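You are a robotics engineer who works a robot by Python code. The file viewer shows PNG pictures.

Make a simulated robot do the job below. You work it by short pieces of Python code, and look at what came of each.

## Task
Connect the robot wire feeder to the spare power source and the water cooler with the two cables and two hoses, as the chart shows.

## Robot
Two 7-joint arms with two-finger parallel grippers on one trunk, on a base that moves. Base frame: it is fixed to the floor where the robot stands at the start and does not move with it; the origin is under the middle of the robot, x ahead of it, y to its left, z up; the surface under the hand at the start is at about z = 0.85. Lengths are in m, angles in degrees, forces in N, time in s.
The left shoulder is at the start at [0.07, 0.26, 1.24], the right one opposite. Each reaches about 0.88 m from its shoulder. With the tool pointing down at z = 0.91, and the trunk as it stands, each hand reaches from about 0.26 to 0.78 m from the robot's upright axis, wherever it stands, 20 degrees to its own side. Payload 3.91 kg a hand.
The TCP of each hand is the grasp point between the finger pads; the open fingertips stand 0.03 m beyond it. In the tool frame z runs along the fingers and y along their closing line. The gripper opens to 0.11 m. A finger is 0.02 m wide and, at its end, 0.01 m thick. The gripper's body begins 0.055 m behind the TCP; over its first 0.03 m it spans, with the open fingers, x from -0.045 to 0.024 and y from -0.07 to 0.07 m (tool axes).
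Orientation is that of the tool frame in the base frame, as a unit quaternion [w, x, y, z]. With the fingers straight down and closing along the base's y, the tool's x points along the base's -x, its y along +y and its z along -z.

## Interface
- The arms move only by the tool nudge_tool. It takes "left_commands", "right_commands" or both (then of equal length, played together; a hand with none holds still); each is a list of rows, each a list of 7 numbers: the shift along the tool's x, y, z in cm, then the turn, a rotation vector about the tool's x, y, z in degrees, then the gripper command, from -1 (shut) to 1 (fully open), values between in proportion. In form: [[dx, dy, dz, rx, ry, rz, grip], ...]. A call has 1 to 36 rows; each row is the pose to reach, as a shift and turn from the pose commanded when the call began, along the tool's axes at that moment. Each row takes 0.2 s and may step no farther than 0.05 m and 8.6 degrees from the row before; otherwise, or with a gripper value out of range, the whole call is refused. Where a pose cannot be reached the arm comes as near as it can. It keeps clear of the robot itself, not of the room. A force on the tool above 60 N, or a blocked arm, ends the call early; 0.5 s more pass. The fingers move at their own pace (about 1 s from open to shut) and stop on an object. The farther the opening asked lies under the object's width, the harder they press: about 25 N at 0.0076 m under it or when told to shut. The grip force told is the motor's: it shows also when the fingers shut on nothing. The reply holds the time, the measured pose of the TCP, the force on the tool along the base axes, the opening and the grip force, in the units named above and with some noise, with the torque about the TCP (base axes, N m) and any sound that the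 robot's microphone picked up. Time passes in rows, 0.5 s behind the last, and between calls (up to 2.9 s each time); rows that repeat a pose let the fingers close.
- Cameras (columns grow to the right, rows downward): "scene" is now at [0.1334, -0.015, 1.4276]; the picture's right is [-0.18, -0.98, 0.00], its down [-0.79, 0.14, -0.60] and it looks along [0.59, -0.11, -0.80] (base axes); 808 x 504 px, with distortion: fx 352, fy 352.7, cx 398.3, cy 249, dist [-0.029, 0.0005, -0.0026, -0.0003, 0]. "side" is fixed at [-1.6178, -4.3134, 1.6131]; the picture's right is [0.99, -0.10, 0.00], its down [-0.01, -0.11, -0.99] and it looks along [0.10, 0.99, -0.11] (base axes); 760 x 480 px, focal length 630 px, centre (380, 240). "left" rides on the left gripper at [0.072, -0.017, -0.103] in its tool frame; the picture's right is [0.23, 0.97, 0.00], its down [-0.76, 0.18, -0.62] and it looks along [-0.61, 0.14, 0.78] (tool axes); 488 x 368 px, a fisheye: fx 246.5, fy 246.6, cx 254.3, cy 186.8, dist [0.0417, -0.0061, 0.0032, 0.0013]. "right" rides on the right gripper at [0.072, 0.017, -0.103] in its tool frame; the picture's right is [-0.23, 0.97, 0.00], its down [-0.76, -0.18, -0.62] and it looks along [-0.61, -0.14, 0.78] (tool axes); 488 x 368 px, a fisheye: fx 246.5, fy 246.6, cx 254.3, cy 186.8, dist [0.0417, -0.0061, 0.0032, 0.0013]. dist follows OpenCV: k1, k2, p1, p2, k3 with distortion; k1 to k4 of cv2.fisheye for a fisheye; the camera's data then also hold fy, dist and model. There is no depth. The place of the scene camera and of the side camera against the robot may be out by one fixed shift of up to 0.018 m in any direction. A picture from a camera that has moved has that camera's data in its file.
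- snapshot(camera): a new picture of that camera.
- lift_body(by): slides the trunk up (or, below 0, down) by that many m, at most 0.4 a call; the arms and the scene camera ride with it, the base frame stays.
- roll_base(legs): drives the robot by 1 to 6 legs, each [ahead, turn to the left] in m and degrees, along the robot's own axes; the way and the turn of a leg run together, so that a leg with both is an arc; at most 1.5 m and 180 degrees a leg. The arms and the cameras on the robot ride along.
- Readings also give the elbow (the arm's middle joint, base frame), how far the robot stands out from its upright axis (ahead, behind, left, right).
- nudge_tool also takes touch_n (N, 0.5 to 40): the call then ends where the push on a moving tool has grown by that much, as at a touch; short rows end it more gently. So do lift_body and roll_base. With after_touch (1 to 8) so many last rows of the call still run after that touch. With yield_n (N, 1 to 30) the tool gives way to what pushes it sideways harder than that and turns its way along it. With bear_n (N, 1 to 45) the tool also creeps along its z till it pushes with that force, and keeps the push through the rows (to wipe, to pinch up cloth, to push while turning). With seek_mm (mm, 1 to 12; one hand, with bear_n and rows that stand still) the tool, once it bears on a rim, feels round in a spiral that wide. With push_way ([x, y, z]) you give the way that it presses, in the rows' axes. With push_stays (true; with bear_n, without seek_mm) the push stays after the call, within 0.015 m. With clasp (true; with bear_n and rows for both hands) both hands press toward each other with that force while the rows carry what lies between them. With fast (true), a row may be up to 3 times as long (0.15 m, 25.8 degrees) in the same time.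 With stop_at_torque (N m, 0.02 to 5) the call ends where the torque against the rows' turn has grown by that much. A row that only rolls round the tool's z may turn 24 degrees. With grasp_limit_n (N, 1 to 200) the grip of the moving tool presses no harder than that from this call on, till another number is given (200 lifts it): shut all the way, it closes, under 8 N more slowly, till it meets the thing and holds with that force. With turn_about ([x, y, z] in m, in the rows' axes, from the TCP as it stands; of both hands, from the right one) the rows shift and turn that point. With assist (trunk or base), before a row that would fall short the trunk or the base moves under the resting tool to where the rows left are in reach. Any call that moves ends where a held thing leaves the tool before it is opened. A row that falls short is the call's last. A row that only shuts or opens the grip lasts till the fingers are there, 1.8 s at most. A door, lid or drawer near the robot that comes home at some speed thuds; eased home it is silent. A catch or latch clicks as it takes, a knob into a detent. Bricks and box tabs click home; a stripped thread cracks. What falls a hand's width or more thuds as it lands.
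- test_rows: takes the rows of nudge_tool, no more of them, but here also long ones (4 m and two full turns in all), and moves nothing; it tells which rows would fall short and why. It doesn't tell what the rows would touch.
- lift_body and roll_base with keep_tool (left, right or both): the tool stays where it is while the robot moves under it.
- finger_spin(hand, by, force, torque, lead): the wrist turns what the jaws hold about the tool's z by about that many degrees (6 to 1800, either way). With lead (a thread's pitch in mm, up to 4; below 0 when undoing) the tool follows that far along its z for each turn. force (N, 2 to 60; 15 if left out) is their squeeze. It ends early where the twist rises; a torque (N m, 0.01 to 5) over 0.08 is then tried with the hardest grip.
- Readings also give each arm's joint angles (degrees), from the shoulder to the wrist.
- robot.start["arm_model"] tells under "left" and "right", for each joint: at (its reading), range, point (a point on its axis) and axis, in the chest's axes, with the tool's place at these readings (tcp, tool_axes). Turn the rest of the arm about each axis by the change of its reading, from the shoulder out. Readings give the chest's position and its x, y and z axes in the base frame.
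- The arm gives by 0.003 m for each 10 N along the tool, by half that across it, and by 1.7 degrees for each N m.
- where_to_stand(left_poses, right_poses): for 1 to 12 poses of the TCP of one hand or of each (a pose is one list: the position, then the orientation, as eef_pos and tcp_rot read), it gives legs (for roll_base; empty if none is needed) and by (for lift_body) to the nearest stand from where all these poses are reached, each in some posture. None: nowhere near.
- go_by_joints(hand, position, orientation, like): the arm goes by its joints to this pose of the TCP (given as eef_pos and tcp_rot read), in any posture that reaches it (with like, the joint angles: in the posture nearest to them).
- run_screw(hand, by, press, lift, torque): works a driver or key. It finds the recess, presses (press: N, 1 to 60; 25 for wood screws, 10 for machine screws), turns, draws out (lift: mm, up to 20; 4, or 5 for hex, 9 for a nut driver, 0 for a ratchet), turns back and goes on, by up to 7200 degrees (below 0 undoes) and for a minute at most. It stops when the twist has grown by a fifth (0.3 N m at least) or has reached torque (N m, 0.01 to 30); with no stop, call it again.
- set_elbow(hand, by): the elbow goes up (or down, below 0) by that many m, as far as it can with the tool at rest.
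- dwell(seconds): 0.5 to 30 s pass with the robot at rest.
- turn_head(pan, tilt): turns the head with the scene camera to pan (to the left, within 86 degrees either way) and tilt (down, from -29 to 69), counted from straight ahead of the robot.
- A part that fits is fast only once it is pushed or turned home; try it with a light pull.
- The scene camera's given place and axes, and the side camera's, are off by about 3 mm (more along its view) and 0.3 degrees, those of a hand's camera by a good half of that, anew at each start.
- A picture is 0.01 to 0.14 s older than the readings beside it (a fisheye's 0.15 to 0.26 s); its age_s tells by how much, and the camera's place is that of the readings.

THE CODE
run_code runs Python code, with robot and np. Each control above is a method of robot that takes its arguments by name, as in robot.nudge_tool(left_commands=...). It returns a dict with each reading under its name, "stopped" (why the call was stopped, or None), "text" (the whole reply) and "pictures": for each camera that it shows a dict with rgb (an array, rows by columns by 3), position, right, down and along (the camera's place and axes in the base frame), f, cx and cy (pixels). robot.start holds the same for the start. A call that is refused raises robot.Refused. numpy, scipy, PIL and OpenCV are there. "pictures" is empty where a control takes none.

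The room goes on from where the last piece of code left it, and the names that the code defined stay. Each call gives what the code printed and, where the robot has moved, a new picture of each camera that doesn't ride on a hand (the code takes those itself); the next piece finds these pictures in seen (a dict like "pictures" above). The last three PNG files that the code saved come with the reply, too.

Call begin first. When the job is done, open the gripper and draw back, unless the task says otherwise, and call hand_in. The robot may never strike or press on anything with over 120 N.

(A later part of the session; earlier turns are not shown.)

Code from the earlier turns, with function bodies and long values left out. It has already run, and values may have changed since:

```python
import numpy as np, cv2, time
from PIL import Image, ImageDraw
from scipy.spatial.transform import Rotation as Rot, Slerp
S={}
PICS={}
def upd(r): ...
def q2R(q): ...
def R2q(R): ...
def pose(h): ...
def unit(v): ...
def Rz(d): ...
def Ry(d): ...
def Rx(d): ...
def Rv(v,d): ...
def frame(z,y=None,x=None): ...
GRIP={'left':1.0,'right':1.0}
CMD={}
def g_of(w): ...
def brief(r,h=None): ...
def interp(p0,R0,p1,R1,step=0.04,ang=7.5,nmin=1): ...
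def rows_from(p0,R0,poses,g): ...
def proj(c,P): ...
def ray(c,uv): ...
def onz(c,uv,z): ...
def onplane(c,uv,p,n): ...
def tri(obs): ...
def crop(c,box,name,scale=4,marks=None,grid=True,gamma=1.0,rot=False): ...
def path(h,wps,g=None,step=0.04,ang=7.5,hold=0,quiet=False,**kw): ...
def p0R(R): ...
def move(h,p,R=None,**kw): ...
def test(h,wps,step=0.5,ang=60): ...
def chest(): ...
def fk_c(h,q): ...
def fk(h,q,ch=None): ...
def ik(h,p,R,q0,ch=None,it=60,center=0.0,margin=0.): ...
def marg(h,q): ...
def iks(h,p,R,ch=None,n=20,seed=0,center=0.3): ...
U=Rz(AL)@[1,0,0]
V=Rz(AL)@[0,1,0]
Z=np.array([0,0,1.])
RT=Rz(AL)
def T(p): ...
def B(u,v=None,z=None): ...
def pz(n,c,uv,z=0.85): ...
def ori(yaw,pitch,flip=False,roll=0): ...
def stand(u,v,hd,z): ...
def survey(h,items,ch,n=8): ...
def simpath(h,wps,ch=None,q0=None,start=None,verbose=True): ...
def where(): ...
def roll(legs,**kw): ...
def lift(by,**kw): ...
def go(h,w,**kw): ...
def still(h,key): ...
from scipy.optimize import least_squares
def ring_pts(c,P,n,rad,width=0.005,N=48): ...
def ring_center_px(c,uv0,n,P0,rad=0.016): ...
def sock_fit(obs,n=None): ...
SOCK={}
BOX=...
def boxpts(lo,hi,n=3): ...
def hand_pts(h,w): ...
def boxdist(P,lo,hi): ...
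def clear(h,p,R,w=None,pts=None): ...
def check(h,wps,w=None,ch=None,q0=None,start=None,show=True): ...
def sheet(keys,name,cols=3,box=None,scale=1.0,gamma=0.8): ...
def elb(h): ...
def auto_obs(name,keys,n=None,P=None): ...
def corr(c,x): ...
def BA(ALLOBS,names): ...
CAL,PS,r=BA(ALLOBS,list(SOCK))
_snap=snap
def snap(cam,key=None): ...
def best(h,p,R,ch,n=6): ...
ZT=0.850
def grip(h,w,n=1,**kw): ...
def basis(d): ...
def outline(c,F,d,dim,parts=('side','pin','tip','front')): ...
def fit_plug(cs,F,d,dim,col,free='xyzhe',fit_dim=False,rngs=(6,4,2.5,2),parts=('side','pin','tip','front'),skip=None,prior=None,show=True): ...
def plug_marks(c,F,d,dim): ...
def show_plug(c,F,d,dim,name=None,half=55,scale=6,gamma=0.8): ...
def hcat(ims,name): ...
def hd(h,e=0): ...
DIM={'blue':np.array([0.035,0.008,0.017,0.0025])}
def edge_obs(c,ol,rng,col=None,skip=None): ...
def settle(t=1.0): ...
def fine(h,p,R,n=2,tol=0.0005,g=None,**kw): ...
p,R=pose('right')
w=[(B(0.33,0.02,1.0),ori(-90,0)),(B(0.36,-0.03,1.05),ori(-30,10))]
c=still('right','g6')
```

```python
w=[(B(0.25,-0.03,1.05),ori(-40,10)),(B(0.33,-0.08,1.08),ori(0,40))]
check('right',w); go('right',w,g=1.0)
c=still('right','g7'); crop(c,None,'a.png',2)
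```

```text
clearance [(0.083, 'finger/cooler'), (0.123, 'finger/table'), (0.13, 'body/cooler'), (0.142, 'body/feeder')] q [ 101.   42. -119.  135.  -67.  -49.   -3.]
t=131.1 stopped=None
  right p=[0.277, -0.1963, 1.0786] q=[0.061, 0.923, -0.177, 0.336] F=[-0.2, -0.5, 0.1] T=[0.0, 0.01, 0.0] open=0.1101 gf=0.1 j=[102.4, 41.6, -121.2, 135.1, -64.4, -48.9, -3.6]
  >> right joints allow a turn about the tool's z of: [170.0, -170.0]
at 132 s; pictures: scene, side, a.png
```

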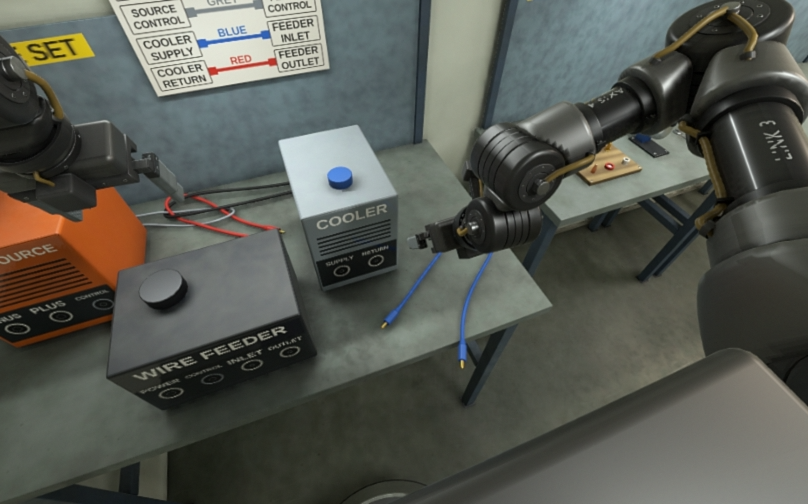

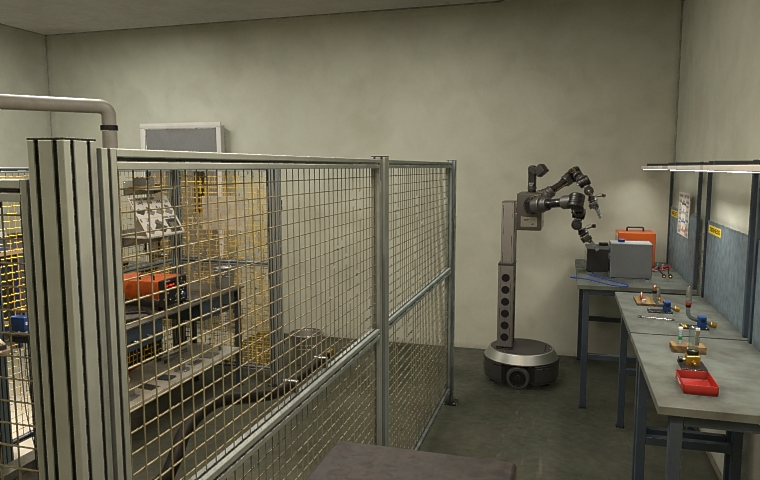

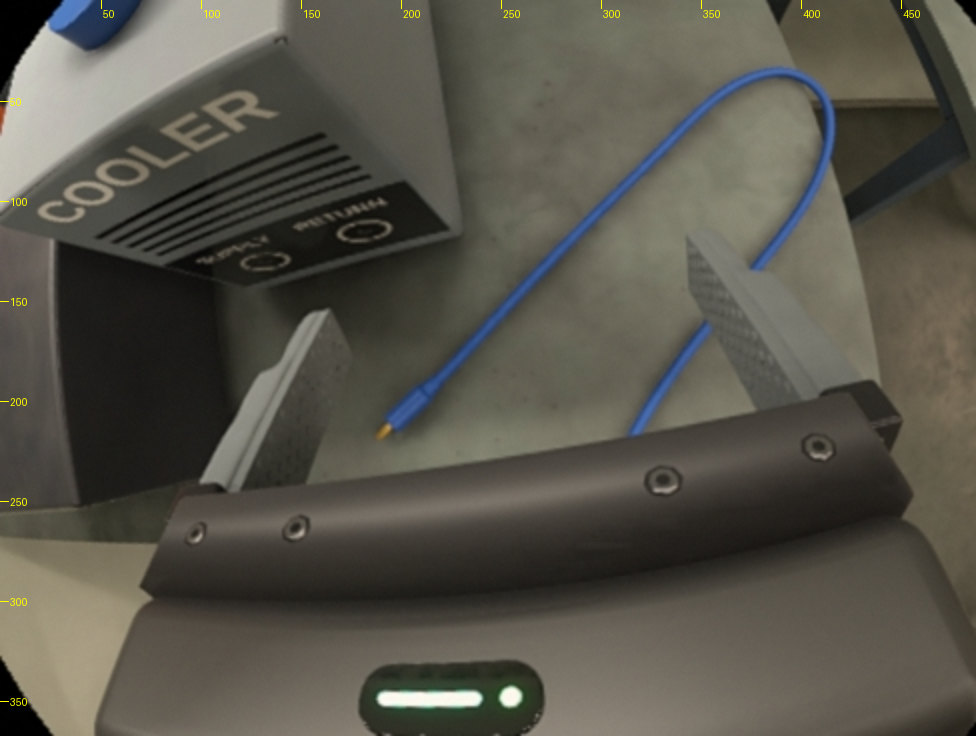

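```python
def heading(d): t=T(d); return float(np.degrees(np.arctan2(t[1],t[0])))
def guess(c,uv_front,uv_back,z):
    F=onz(c,uv_front,z); Bk=onz(c,uv_back,z); return F,unit(F-Bk)
F,d=guess(c,(195,212),(212,196),0.859)
F,d,_=fit_plug([c],F,unit(d+Z*0.08),DIM['blue'],'blue',free='xyh')
def grasp_pose(F,d,th=36,back=0.022,clr=0.0015,zt=ZT):
    h=heading(d); f=hd(h); R=ori(h,th); t=np.radians(th)
    H=0.03*np.cos(t)+0.011*np.sin(t)+0.0002+clr
    p=F-f*(back+0.011*th/36); p[2]=zt+H
    return p,R
pg,Rg=grasp_pose(F,d)
print(T(pg),clear('right',pg,Rg,0.04)[:4])
for u in(-0.16,-0.1,-0.05):
  for z in(1.25,1.35):
    ch=stand(u,0.207,-1.9,z)
    for h in('right','left'):
        for q in iks(h,pg,Rg,ch,n=6)[:2]: print(u,z,h,q.round(0),round(marg(h,q)))
```

```text
F [0.3105 0.0444 0.859 ] head 123.0 elev 4.6 dim [0.035  0.008  0.0172 0.0025] n 39 med 0.17
[0.3285 0.0167 0.8824] [(0.002, 'finger', 'table'), (0.003, 'body', 'cooler'), (0.006, 'wrist', 'cooler'), (0.05, 'body', 'table')]
-0.16 1.25 right [  88.   31. -118.   86.  -46.   33. -155.] 17
-0.16 1.25 right [ 95. -13. 141.  79.  78.  19. -94.] 6
-0.16 1.35 right [  79.   25. -126.   73.  -36.   35. -158.] 14
-0.16 1.35 right [ 79. -11. 135.  60.  80.  11. -86.] 4
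-0.1 1.25 right [  83.   38. -109.  100.  -51.   23. -152.] 20
-0.1 1.25 right [  98.  -16.  142.   97.   74.   15. -108.] 5
-0.1 1.35 right [  75.   32. -118.   88.  -41.   23. -159.] 13
-0.1 1.35 right [  82.  -15.  137.   81.   76.    7. -101.] 8
-0.05 1.25 right [  78.   43. -103.  111.  -54.   15. -149.] 23
-0.05 1.25 right [  99.  -18.  142.  109.   72.   11. -118.] 5
-0.05 1.35 right [  70.   38. -111.   98.  -45.   14. -158.] 14
-0.05 1.35 right [  83.  -18.  139.   94.   73.    3. -112.] 5
at 132 s; pictures: none, as the robot has not moved
```

```python
PICS['s8']=seen['scene']
sobs=[]
for k in('s5','s6','s7','s8'):
    c=PICS[k]
    for nm in('supply','return','outlet','inlet','power'):
        P=SOCK[nm]+B(0.011,0.012,-0.008)
        r=ring_center_px(c,proj(c,P),U,P,0.0166)
        if r is not None and r[2]<0.7 and r[3]>30: sobs.append((c,nm,r[0]))
def scorr(c,x):
    d=corr(c,np.r_[0,0,0,x[3:6]]); d['position']=c['position']+B(np.array(x[:3])/1000); return d
f=least_squares(lambda x:np.r_[np.concatenate([proj(scorr(c,x),SOCK[nm])-uv for c,nm,uv in sobs])/0.3,x[:3]/12,x[3:]/0.3],np.zeros(6),loss='soft_l1')
SCAL=f.x; print(len(sobs),SCAL,np.abs(f.fun[:-6]*0.3).max())
def snap(cam,key=None):
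    p=_snap(cam); raw=p
    if cam in CAL: p=corr(p,CAL[cam])
    elif cam=='scene': p=scorr(p,SCAL)
    p['raw']=raw
    if key: PICS[key]=p
    return p
def wire(I,c,box,scale,p,R,lo,hi,col=(0,255,0)):
    D=ImageDraw.Draw(I); P=boxpts(lo,hi,2); uv=(proj(c,P@R.T+p)-np.array(box[:2])+.5)*scale
    for i in range(8):
        for j in range(i):
            if (np.abs(P[i]-P[j])>1e-9).sum()==1: D.line([*uv[i],*uv[j]],fill=col)
w=[(B(0.22,0.05,1.15),ori(60,20)),(B(0.22,0.15,1.15),ori(90,60))]
check('right',w); go('right',w); upd(robot.turn_head(pan=-15,tilt=45)); settle()
c=snap('scene'); p,R=pose('right'); uv=proj(c,p-R[:,2]*0.08); box=(int(uv[0]-110),int(uv[1]-100),int(uv[0]+130),int(uv[1]+100))
I=crop(c,box,None,5,gamma=0.6)
wire(I,c,box,5,p,R,[-.045,-.07,-.085],[.024,.07,-.055]); wire(I,c,box,5,p,R,[-.045,-.06,-.135],[.035,.06,-.085],(255,0,0)); wire(I,c,box,5,p,R,[.05,-.003,-.135],[.098,.037,-.092],(0,255,255)); wire(I,c,box,5,p,R,[-.01,.055,0],[.01,.065,.03]); wire(I,c,box,5,p,R,[-.01,-.065,0],[.01,-.055,.03])
I.save('a.png')
```

```text
16 [ -8.5053 -10.4876   5.3154  -0.1291   0.2741  -0.3093] 0.2095460427304943
clearance [(0.099, 'finger/cooler'), (0.109, 'finger/feeder'), (0.146, 'body/cooler'), (0.162, 'cam/cooler')] q [  77.   45.  -87.  133.  -32.   -3. -101.]
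t=135.2 stopped=None
  right p=[0.2591, 0.0584, 1.1498] q=[-0.28, 0.715, 0.489, 0.414] F=[-0.1, 0.5, 0.3] T=[0.01, -0.01, 0.01] open=0.1101 gf=0.0 j=[88.7, 44.0, -104.7, 133.5, -19.2, -3.2, -101.6]
  >> right joints allow a turn about the tool's z of: [270.0, -70.0]
at 137 s; pictures: scene, side, a.png
```

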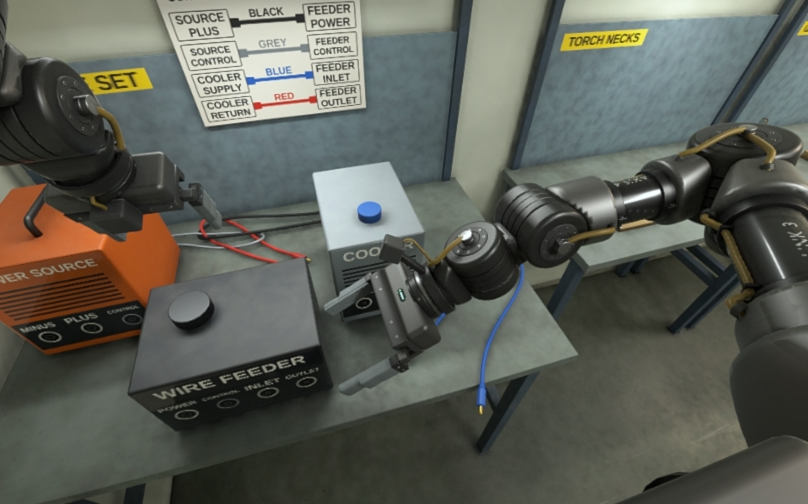

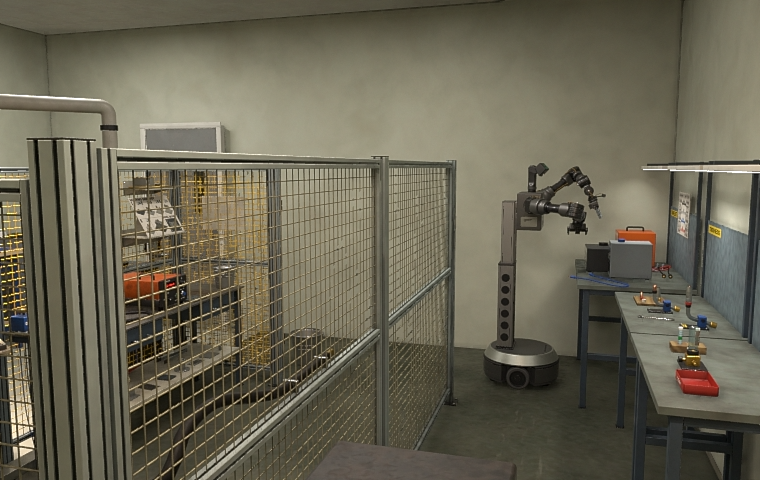

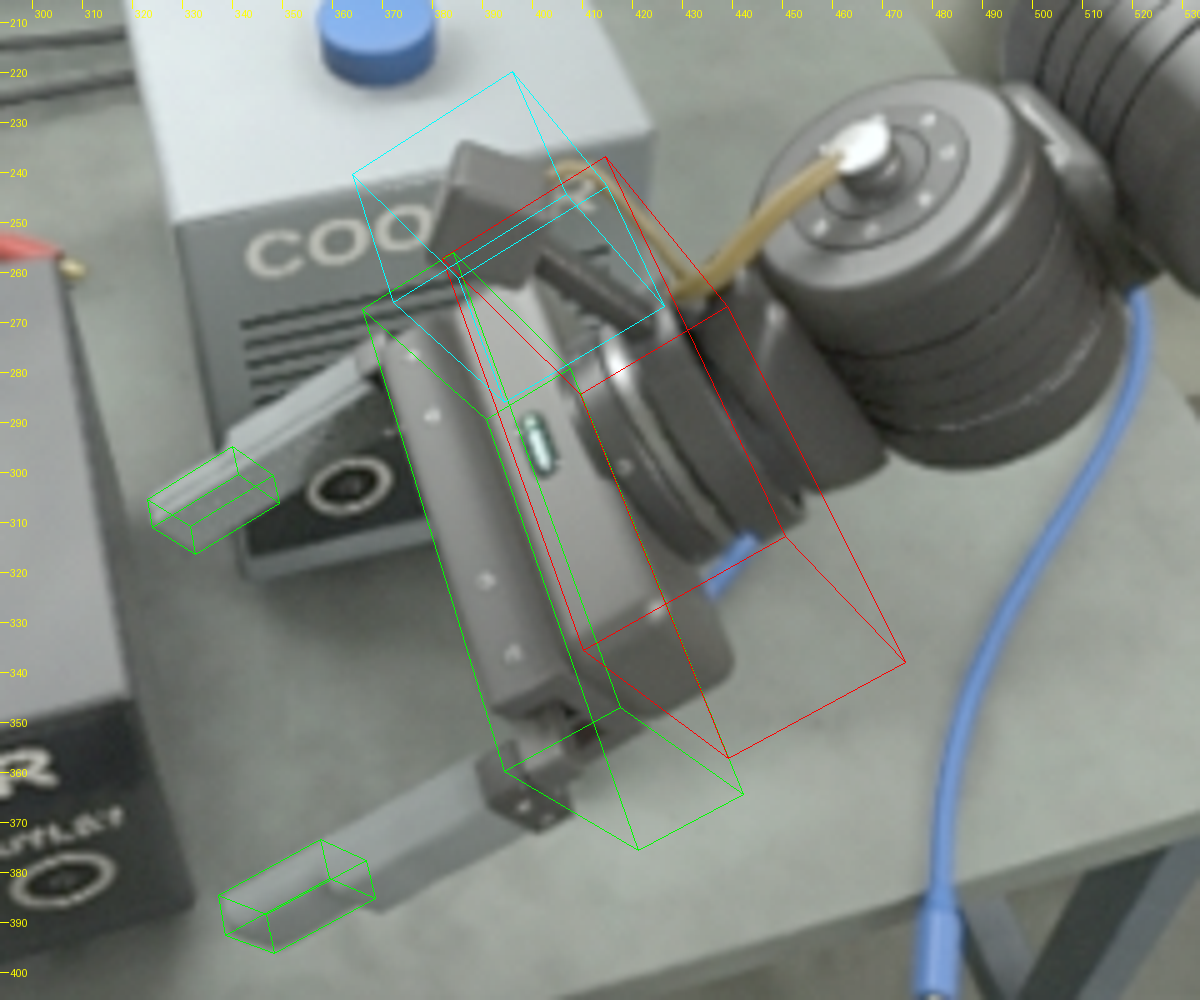

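```python
def hand_pts(h,w):
    s=-1 if h=='left' else 1
    return {'finger':np.r_[boxpts([-.01,w/2,0.0],[.01,w/2+.01,.03]),boxpts([-.01,-w/2-.01,0.0],[.01,-w/2,.03]),boxpts([-.011,w/2,-.065],[.011,w/2+.016,0]),boxpts([-.011,-w/2-.016,-.065],[.011,-w/2,0])],
      'body':np.r_[boxpts([-.025,-.061,-.105],[.025,.061,-.055],4),boxpts([-.062,-.03,-.115],[-.024,.03,-.06],3)],
      'cam':boxpts([.055,s*.017-.018,-.13],[.098,s*.017+.018,-.094])}
def clear(h,p,R,w=None,pts=None):
    w=(GRIP[h]+1)*0.055 if w is None else w
    items=[(k,(v@R.T+p),0) for k,v in hand_pts(h,w).items()]
    items.append(('wrist',np.array([p-R[:,2]*z for z in(.115,.14)]),0.04)); items.append(('wrist',np.array([p-R[:,2]*.19]),0.056))
    if pts is not None:
        items.append(('fore',np.linspace(pts[3],pts[5],8),0.058)); items.append(('upper',np.linspace(pts[1],pts[3],8),0.07))
    out=[]
    for k,P,r in items:
        P=P@RT
        for b,(lo,hi) in BOX.items(): out.append((round(float(boxdist(P,lo,hi).min()-r),3),k,b))
    return sorted(out)
BOX.update({'feeder':([0.288,0.198,0.85],[0.514,0.504,1.013]),'knob':([0.375,0.385,1.0],[0.44,0.455,1.04]),'cooler':([0.436,-0.031,0.85],[0.712,0.153,1.085]),'cap':([0.49,0.035,1.08],[0.545,0.09,1.108]),
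 'source':([0.532,0.548,0.85],[0.805,0.802,1.113]),'handle':([0.585,0.662,1.1],[0.745,0.69,1.155])})
c=scorr(PICS['s7'],SCAL); box=(150,150,560,420); I=crop(c,box,None,3,gamma=0.8)
for k in('feeder','knob','cooler','cap','source','handle','table'): wire(I,c,box,3,np.zeros(3),RT,*BOX[k])
I.save('a.png')
pg,Rg=grasp_pose(F,hd(113)); 
w=[(B(0.28,0.05,1.05),ori(105,45)),(pg+Z*0.035,Rg)]
check('right',w+[(pg,Rg)],w=0.05); go('right',w,g=g_of(0.05))
c=still('right','g8'); F,d,_=fit_plug([c],F,d,DIM['blue'],'blue',free='xyh'); show_plug(c,F,d,DIM['blue'],'b.png',half=90,scale=4)
```

```text
clearance [(0.002, 'finger/table'), (0.025, 'body/cooler'), (0.032, 'fore/cooler'), (0.034, 'wrist/cooler')] q [  74.   32. -113.   79.  -42.   25. -154.]
t=140.0 stopped=None
  right p=[0.3057, -0.1063, 0.9163] q=[-0.22, 0.663, 0.682, 0.217] F=[0.3, -1.3, -0.4] T=[-0.03, 0.04, 0.01] open=0.0503 gf=0.0 j=[82.1, 32.0, -123.1, 85.5, -33.2, 27.0, -146.5]
  >> right joints allow a turn about the tool's z of: [340.0, -40.0]
F [0.3115 0.0449 0.859 ] head 123.5 elev 4.6 dim [0.035  0.008  0.0172 0.0025] n 39 med 0.17
at 140 s; pictures: scene, side, a.png, b.png
```

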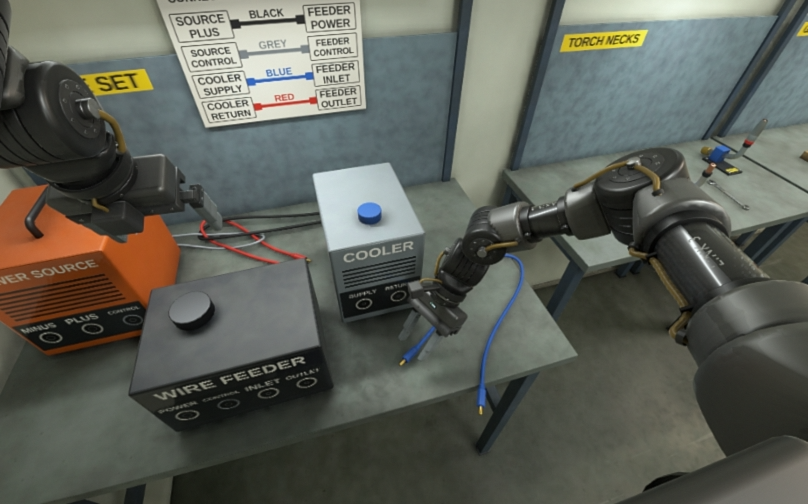

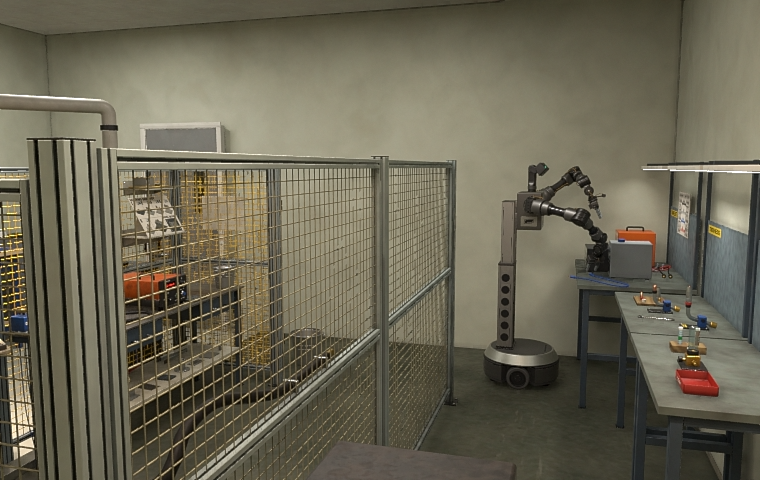

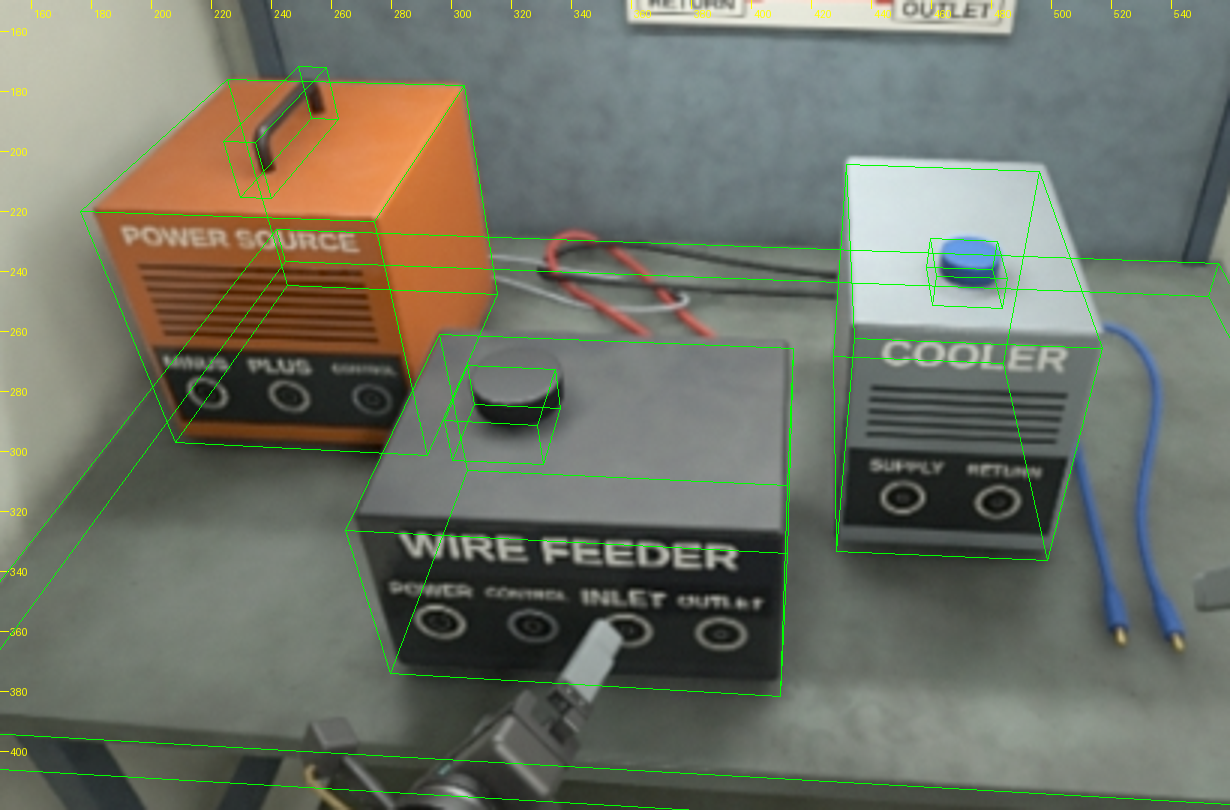

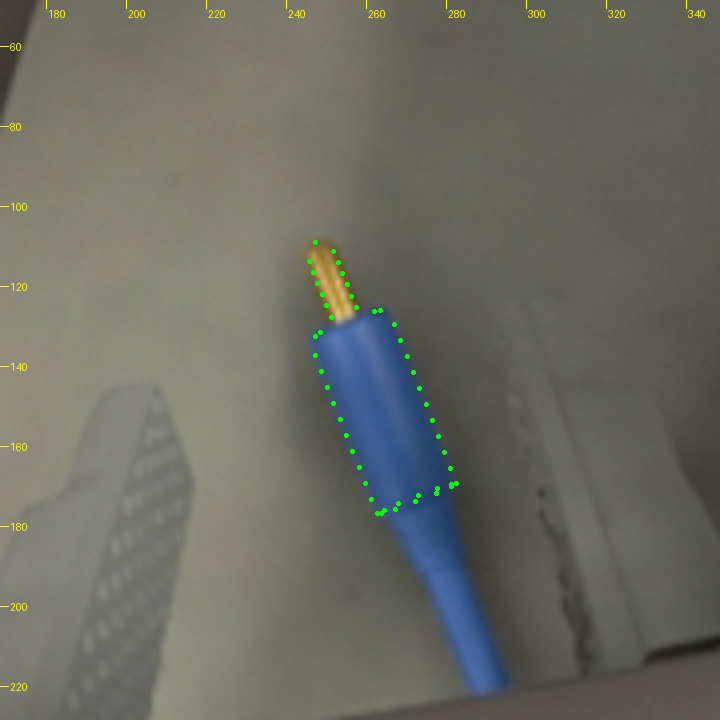

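```python
BOX.update({'feeder':([0.289,0.198,0.85],[0.514,0.502,1.021]),'knob':([0.385,0.378,1.0],[0.455,0.448,1.05]),'cooler':([0.436,-0.033,0.85],[0.712,0.153,1.092]),'cap':([0.49,0.035,1.08],[0.55,0.09,1.115]),'source':([0.532,0.548,0.85],[0.805,0.802,1.117]),'table':([0.215,-0.32,0.80],[0.92,0.87,0.85])})
def grasp_pose(F,d,th=36,back=0.022,clr=0.0012,zt=ZT,h=None):
    h=heading(d) if h is None else h; f=hd(h); R=ori(h,th); t=np.radians(th)
    H=0.03*np.cos(t)+0.011*np.sin(t)+clr
    p=F-unit([d[0],d[1],0])*back-f*0.011*th/36; p[2]=zt+H
    return p,R
def descend(h,pg,Rg,up=0.012):
    CMD[h]=None; move(h,pg+Z*up,Rg,quiet=True); fine(h,pg+Z*up,Rg)
    r=move(h,pg,Rg,step=0.004,touch_n=5,quiet=True); settle(0.8); CMD[h]=None
    print('down:',r['stopped'],'err',(T(pose(h)[0]-pg)*1000).round(1),'F',S[h+'_wrist_force'])
pg,Rg=grasp_pose(F,d,h=117)
descend('right',pg,Rg)
grip('right',0); settle(0.5)
c=snap('right','g9')
p,R=pose('right'); move('right',p+Z*0.05,R,step=0.015); c2=still('right','g10')
hcat([crop(x,(180,70,330,230),None,4) for x in(c,c2)],'a.png')
```

```text
fine err mm [-0.3 -2.  -0.2] deg 0.15 F [0.7 0.2 0.1]
down: None err [-0.7  0.3 -2. ] F [0.2, -0.4, -0.5]
t=147.5 stopped=None
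  right p=[0.3124, -0.1049, 0.8798] q=[-0.229, 0.639, 0.705, 0.206] F=[-0.4, -0.2, 0.7] T=[0.03, 0.0, 0.0] open=0.0143 gf=25.2 j=[78.8, 27.0, -125.5, 77.0, -32.4, 31.1, -151.6]
  >> right joints allow a turn about the tool's z of: [350.0, -30.0]
t=149.2 stopped=None
  right p=[0.31, -0.1047, 0.9309] q=[-0.23, 0.639, 0.705, 0.204] F=[0.1, 0.1, -0.2] T=[0.05, 0.01, 0.01] open=0.0143 gf=25.2 j=[86.3, 29.7, -126.5, 85.6, -33.2, 30.8, -146.9]
  >> right joints allow a turn about the tool's z of: [340.0, -30.0]
at 150 s; pictures: scene, side, a.png
```

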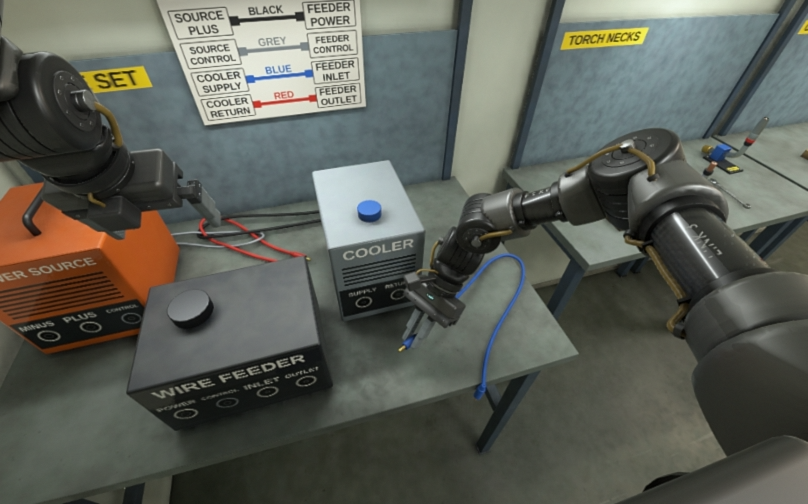

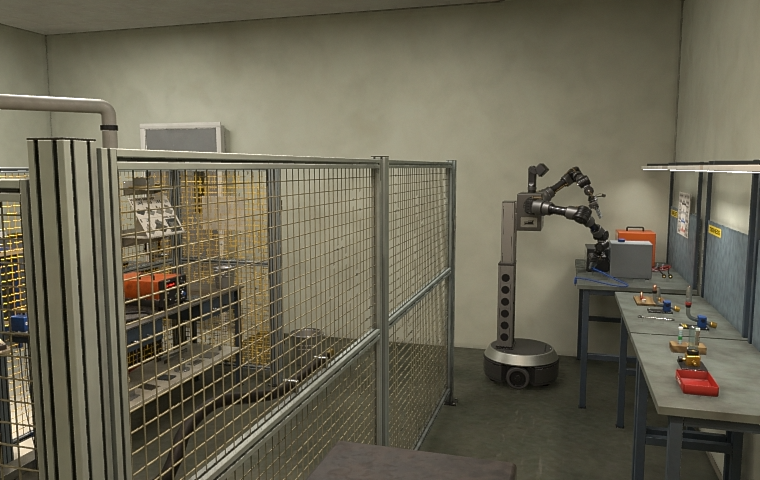

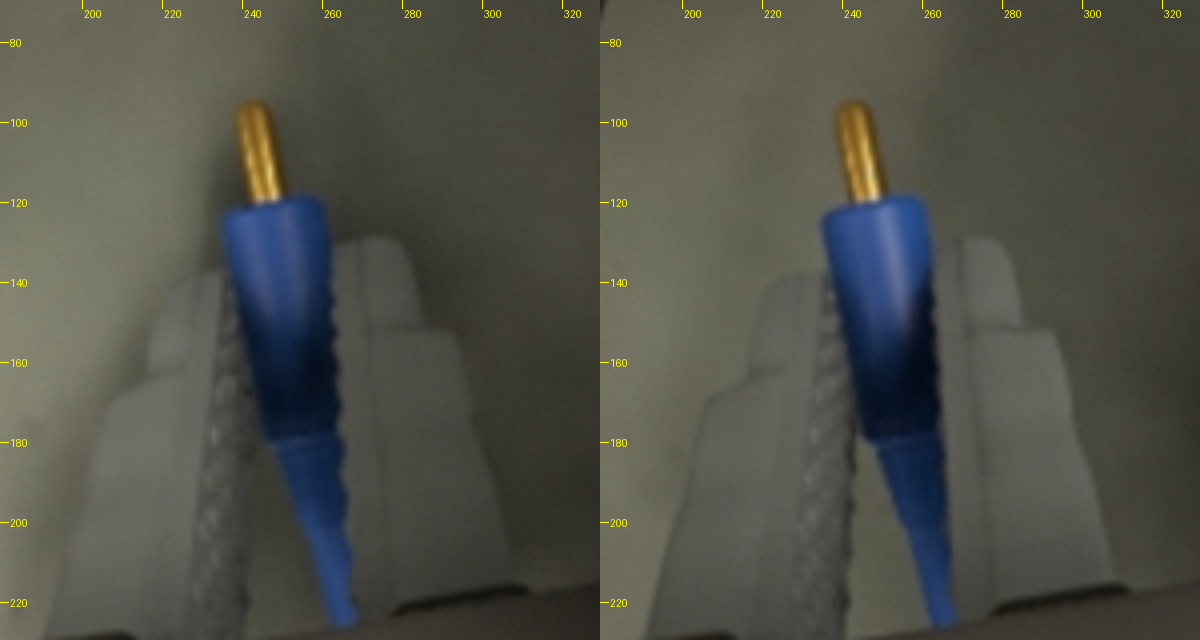

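```python
w=[(B(0.33,0.0,1.08),ori(110,36))]
check('right',w); go('right',w,step=0.015); settle(1.5)
cs=snap('scene'); sd=snap('side')
hcat([crop(cs,(330,180,630,480),None,2.4),crop(sd,(530,200,680,350),None,4.8)],'a.png')
```

```text
clearance [(0.016, 'body/cooler'), (0.022, 'fore/cooler'), (0.024, 'wrist/cooler'), (0.061, 'cam/cooler')] q [  96.   42. -108.  100.  -51.   30. -137.]
t=155.5 stopped=None
  right p=[0.3043, -0.1204, 1.0832] q=[-0.215, 0.682, 0.663, 0.221] F=[-0.3, -0.9, -1.2] T=[0.02, -0.03, -0.02] open=0.0143 gf=25.1 j=[102.3, 40.5, -119.5, 102.0, -41.8, 31.6, -133.1]
  >> right joints allow a turn about the tool's z of: [310.0, -40.0]
at 157 s; pictures: scene, side, a.png
```

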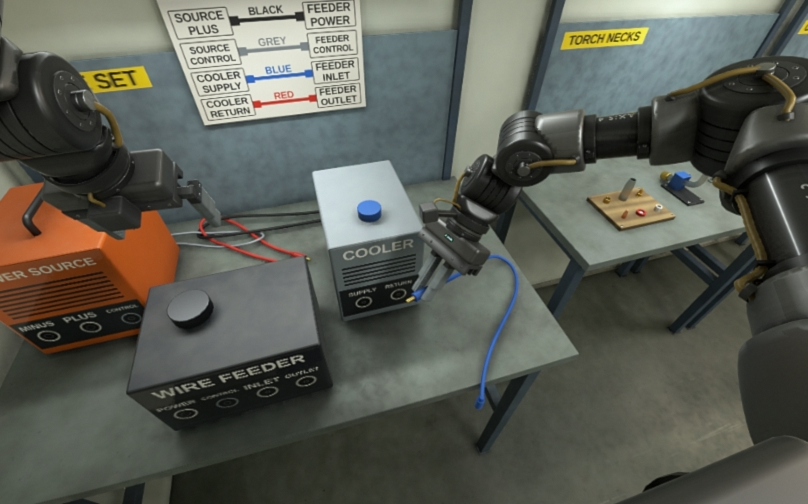

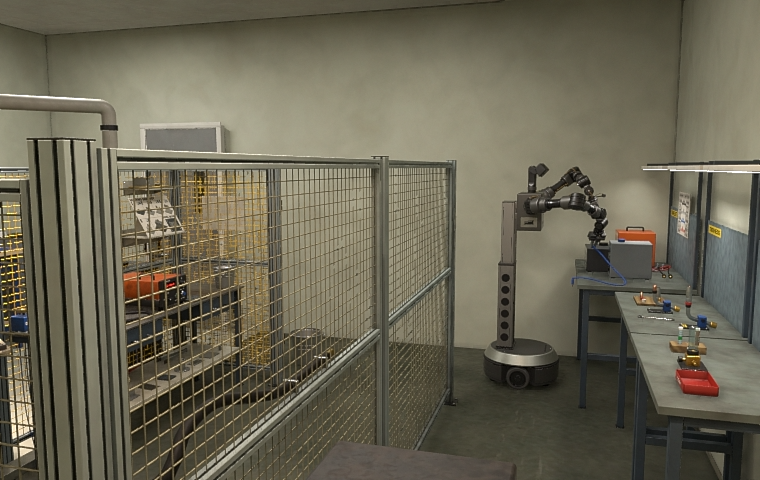

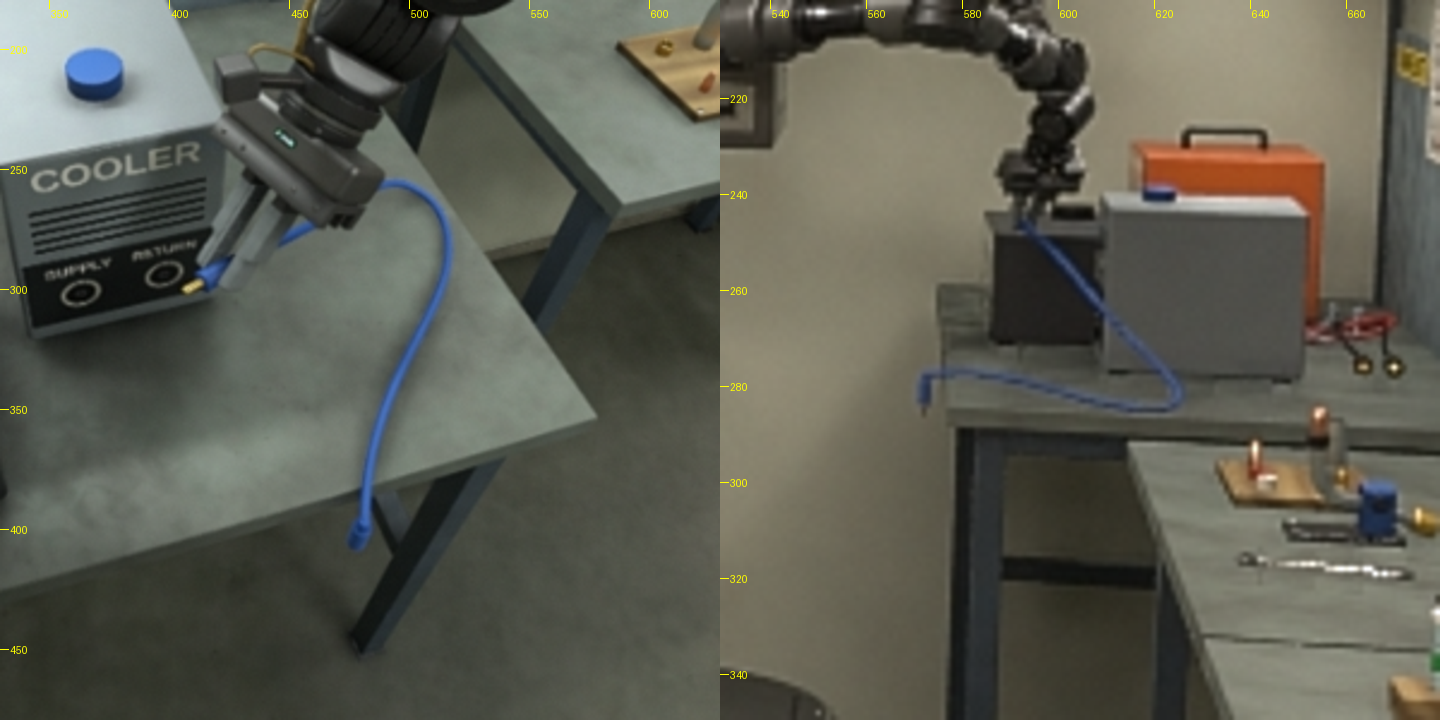

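```python
def look(box=(250,130,650,500),sbox=(510,200,680,370),name='a.png'):
    cs=snap('scene'); sd=snap('side')
    k=620/(box[3]-box[1])
    hcat([crop(cs,box,None,k,gamma=0.85),crop(sd,sbox,None,620/(sbox[3]-sbox[1]),gamma=0.85)],name); return cs,sd
w=[(B(0.33,0.0,1.08),ori(60,36)),(B(0.34,0.02,1.08),ori(15,36))]
check('right',w); simpath('right',w); go('right',w,step=0.015,ang=4); settle(1.0)
cs,sd=look()
```

```text
clearance [(0.039, 'body/cooler'), (0.069, 'finger/cooler'), (0.086, 'wrist/cooler'), (0.106, 'body/cap')] q [  94.   33. -105.  130.  -70.  -40.  -13.]
   [ 0.33 -0.    1.08] [ 83.  52. -90. 122. -51. -10. -88.] minmarg 22 err [0.    0.002] elbow [ 0.15 -0.35  1.31]
   [0.34 0.02 1.08] [  96.   32. -107.  130.  -69.  -40.  -13.] minmarg 14 err [0.    0.004] elbow [ 0.23 -0.25  1.37]
t=162.5 stopped=None
  right p=[0.3218, -0.1063, 1.0801] q=[0.019, 0.949, -0.053, 0.311] F=[-0.5, -1.3, -1.8] T=[-0.1, -0.1, 0.09] open=0.0143 gf=24.8 j=[102.8, 29.7, -119.0, 130.4, -57.9, -41.1, -13.2]
  >> right joints allow a turn about the tool's z of: [180.0, -160.0]
at 164 s; pictures: scene, side, a.png
```

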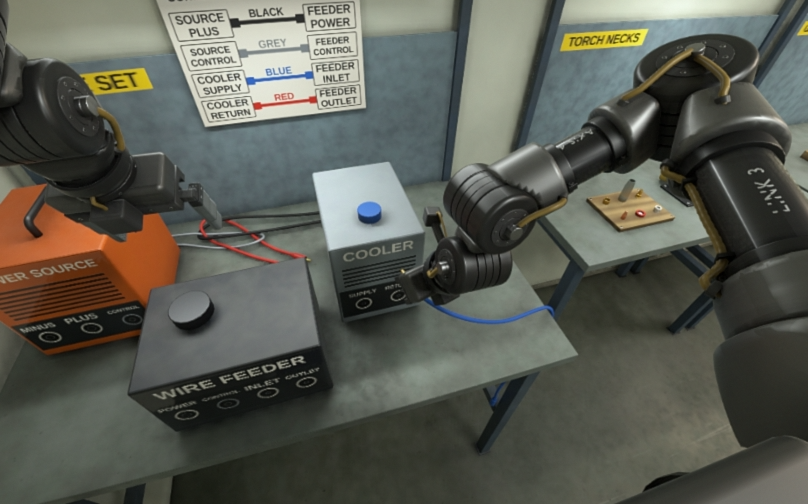

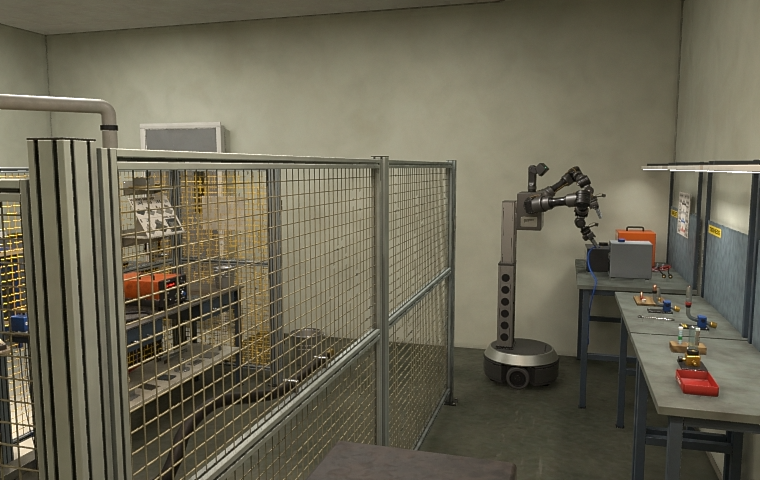

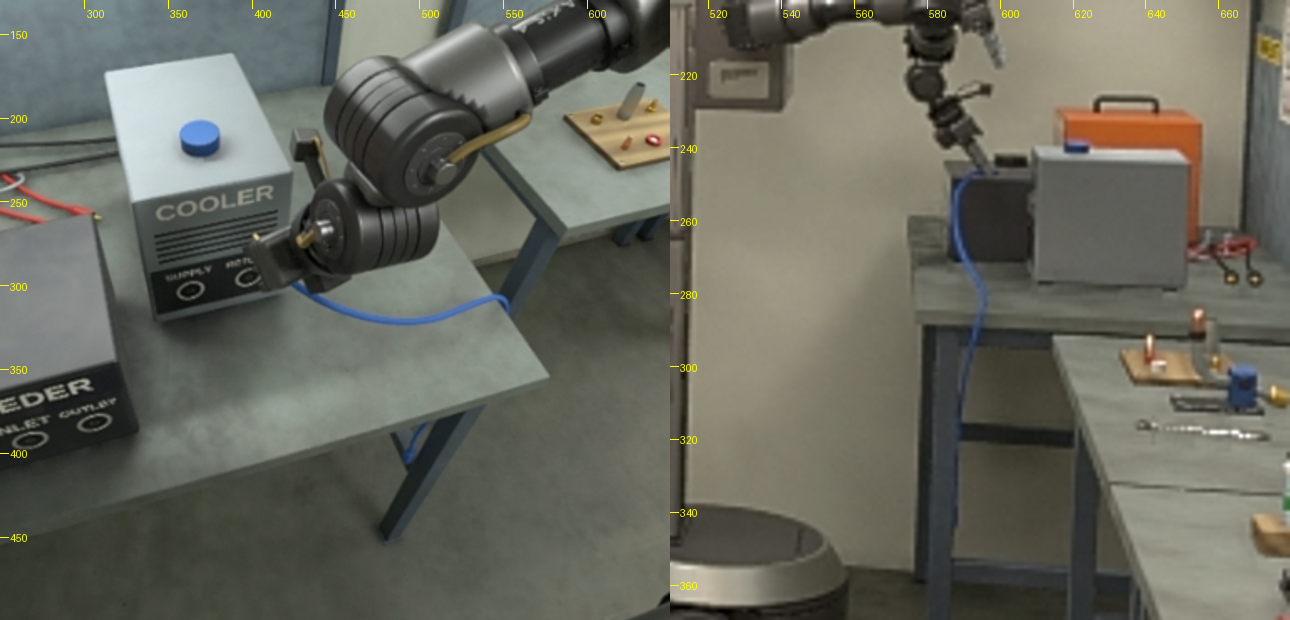

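```python
print(T(onplane(scorr(PICS['s2'],SCAL),(167,143),B(0,0.87,0),V)), S['trunk travel left (down, up)'])
w=[(B(0.34,-0.25,1.25),ori(15,50)),(B(0.36,-0.37,1.5),ori(10,80)),(B(0.36,-0.37,1.75),ori(10,100))]
check('right',w); simpath('right',w); test('right',w)
```

```text
[0.7395 0.87   1.6071] [-0.857, 0.083]
clearance [(0.068, 'finger/cooler'), (0.117, 'body/cooler'), (0.129, 'finger/cap'), (0.149, 'wrist/cooler')] q [132.  65. -59.  70. -62.  -1. -92.]
   [ 0.34 -0.25  1.25] [102.  84. -84. 125. -58. -10. -67.] minmarg 8 err [0.    0.003] elbow [-0.04 -0.43  1.36]
   [ 0.36 -0.37  1.5 ] [108.  86. -62. 101. -55.   2. -81.] minmarg 21 err [0.    0.002] elbow [-0.06 -0.44  1.38]
   [ 0.36 -0.37  1.75] [132.  65. -59.  70. -62.  -1. -92.] minmarg 22 err [0.    0.003] elbow [ 0.02 -0.39  1.48]
every row is in reach
at 167 s; pictures: scene, side
```

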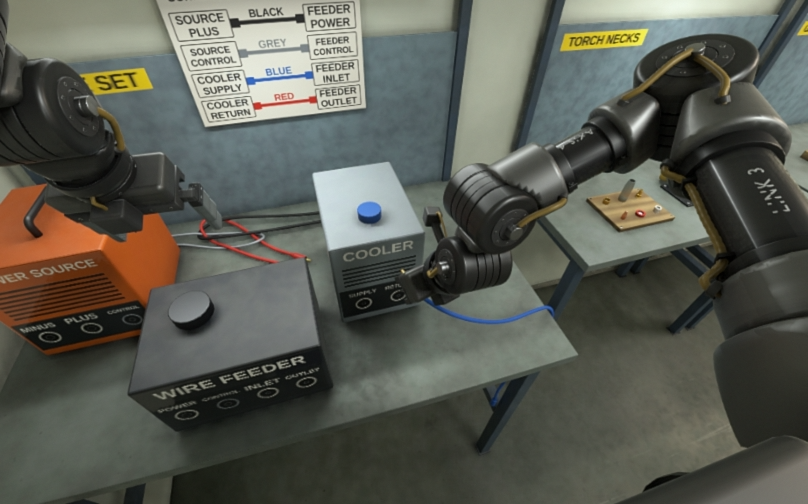

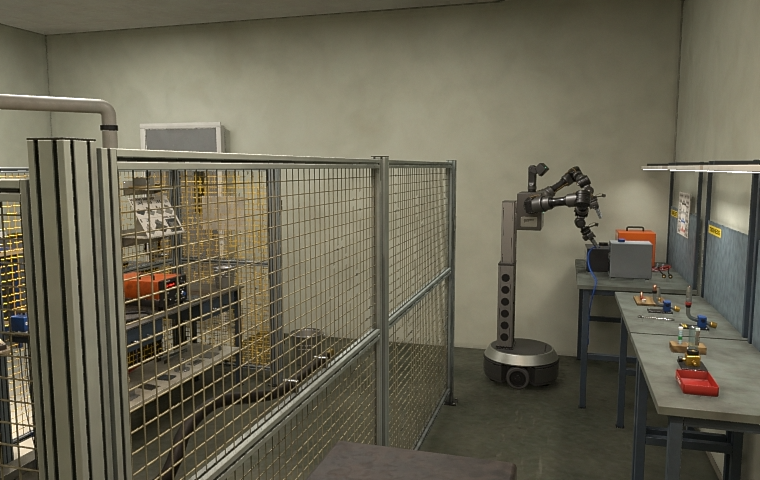

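```python
t0=time.time()
w=[(B(0.40,-0.25,1.28),ori(15,50)),(B(0.44,-0.37,1.5),ori(10,80)),(B(0.44,-0.37,1.77),ori(10,100))]
check('right',w); go('right',w,step=0.03,touch_n=7); settle(1.0)
upd(robot.turn_head(pan=-30,tilt=35))
cs,sd=look(box=(250,0,700,504),sbox=(510,120,700,340)); print(time.time()-t0)
```

```text
clearance [(0.058, 'finger/cooler'), (0.113, 'body/cooler'), (0.124, 'finger/cap'), (0.145, 'wrist/cooler')] q [ 134.   54.  -68.   49.  -53.    5. -101.]
t=205.1 stopped=None
  right p=[0.2715, -0.506, 1.7698] q=[0.078, 0.639, -0.065, 0.762] F=[0.5, 0.1, -1.2] T=[0.0, -0.01, 0.0] open=0.0143 gf=24.6 j=[145.1, 55.9, -95.0, 54.9, -40.3, 13.9, -86.5]
  >> right joints allow a turn about the tool's z of: [360.0, -110.0]
68.57666349411011
at 207 s; pictures: scene, side, a.png
```

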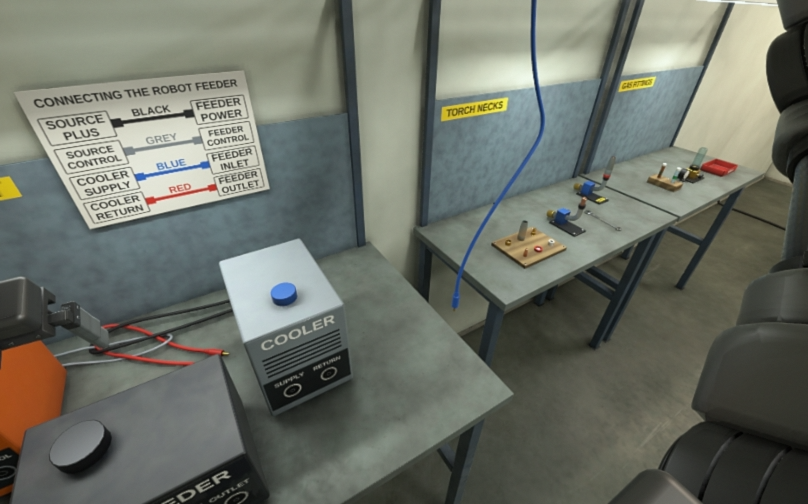

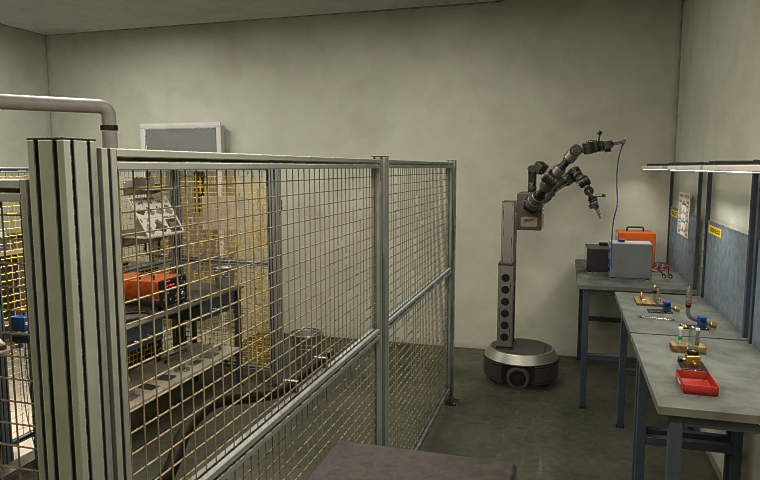

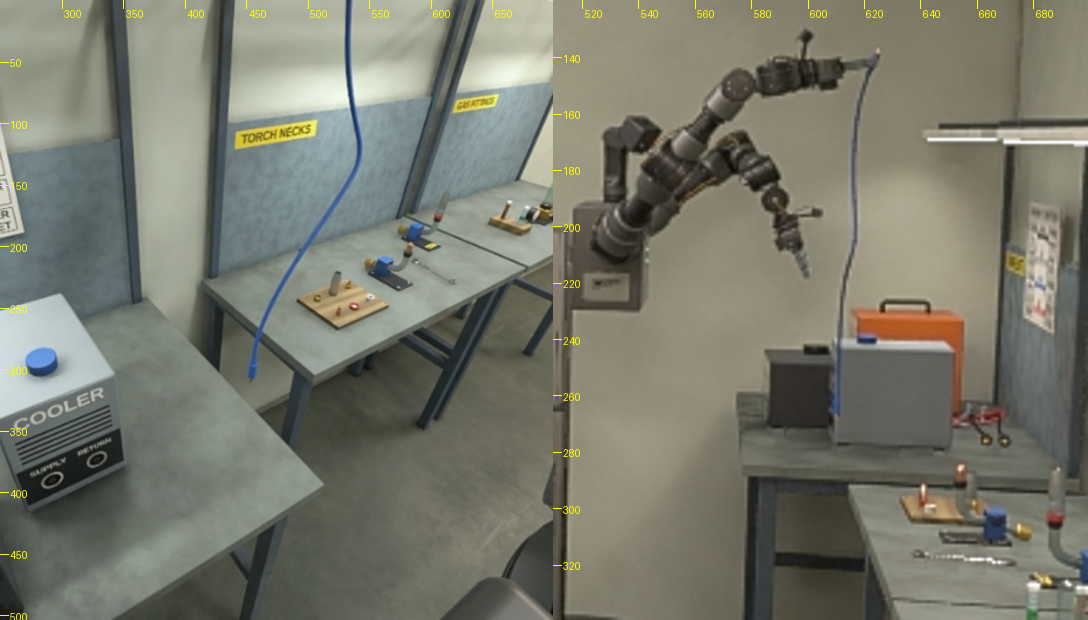

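```python
P,e=tri([(cs,(454,309)),(sd,(611,270))]); print(T(P),e,T(pose('right')[0]))
w=[(B(0.56,-0.20,1.76),ori(10,100)),(B(0.64,-0.19,1.70),ori(10,98))]
check('right',w); go('right',w,step=0.012); settle(2.0)
cs,sd=look(box=(250,0,700,504),sbox=(510,120,700,340))
```

```text
[ 0.4318 -0.3105  0.9521] [2.3, 0.9] [ 0.4368 -0.372   1.7698]
clearance [(0.072, 'finger/lamp'), (0.123, 'body/lamp'), (0.157, 'wrist/lamp'), (0.201, 'cam/lamp')] q [120.  31. -79.  40. -29.  -0. -93.]
t=213.4 stopped=None
  right p=[0.5229, -0.4131, 1.7012] q=[0.077, 0.651, -0.069, 0.752] F=[0.3, 0.1, -1.5] T=[0.0, 0.0, -0.03] open=0.0143 gf=25.0 j=[125.0, 31.5, -95.5, 42.1, -22.4, 3.2, -79.8]
  >> right joints allow a turn about the tool's z of: [360.0, -130.0]
at 216 s; pictures: scene, side, a.png
```

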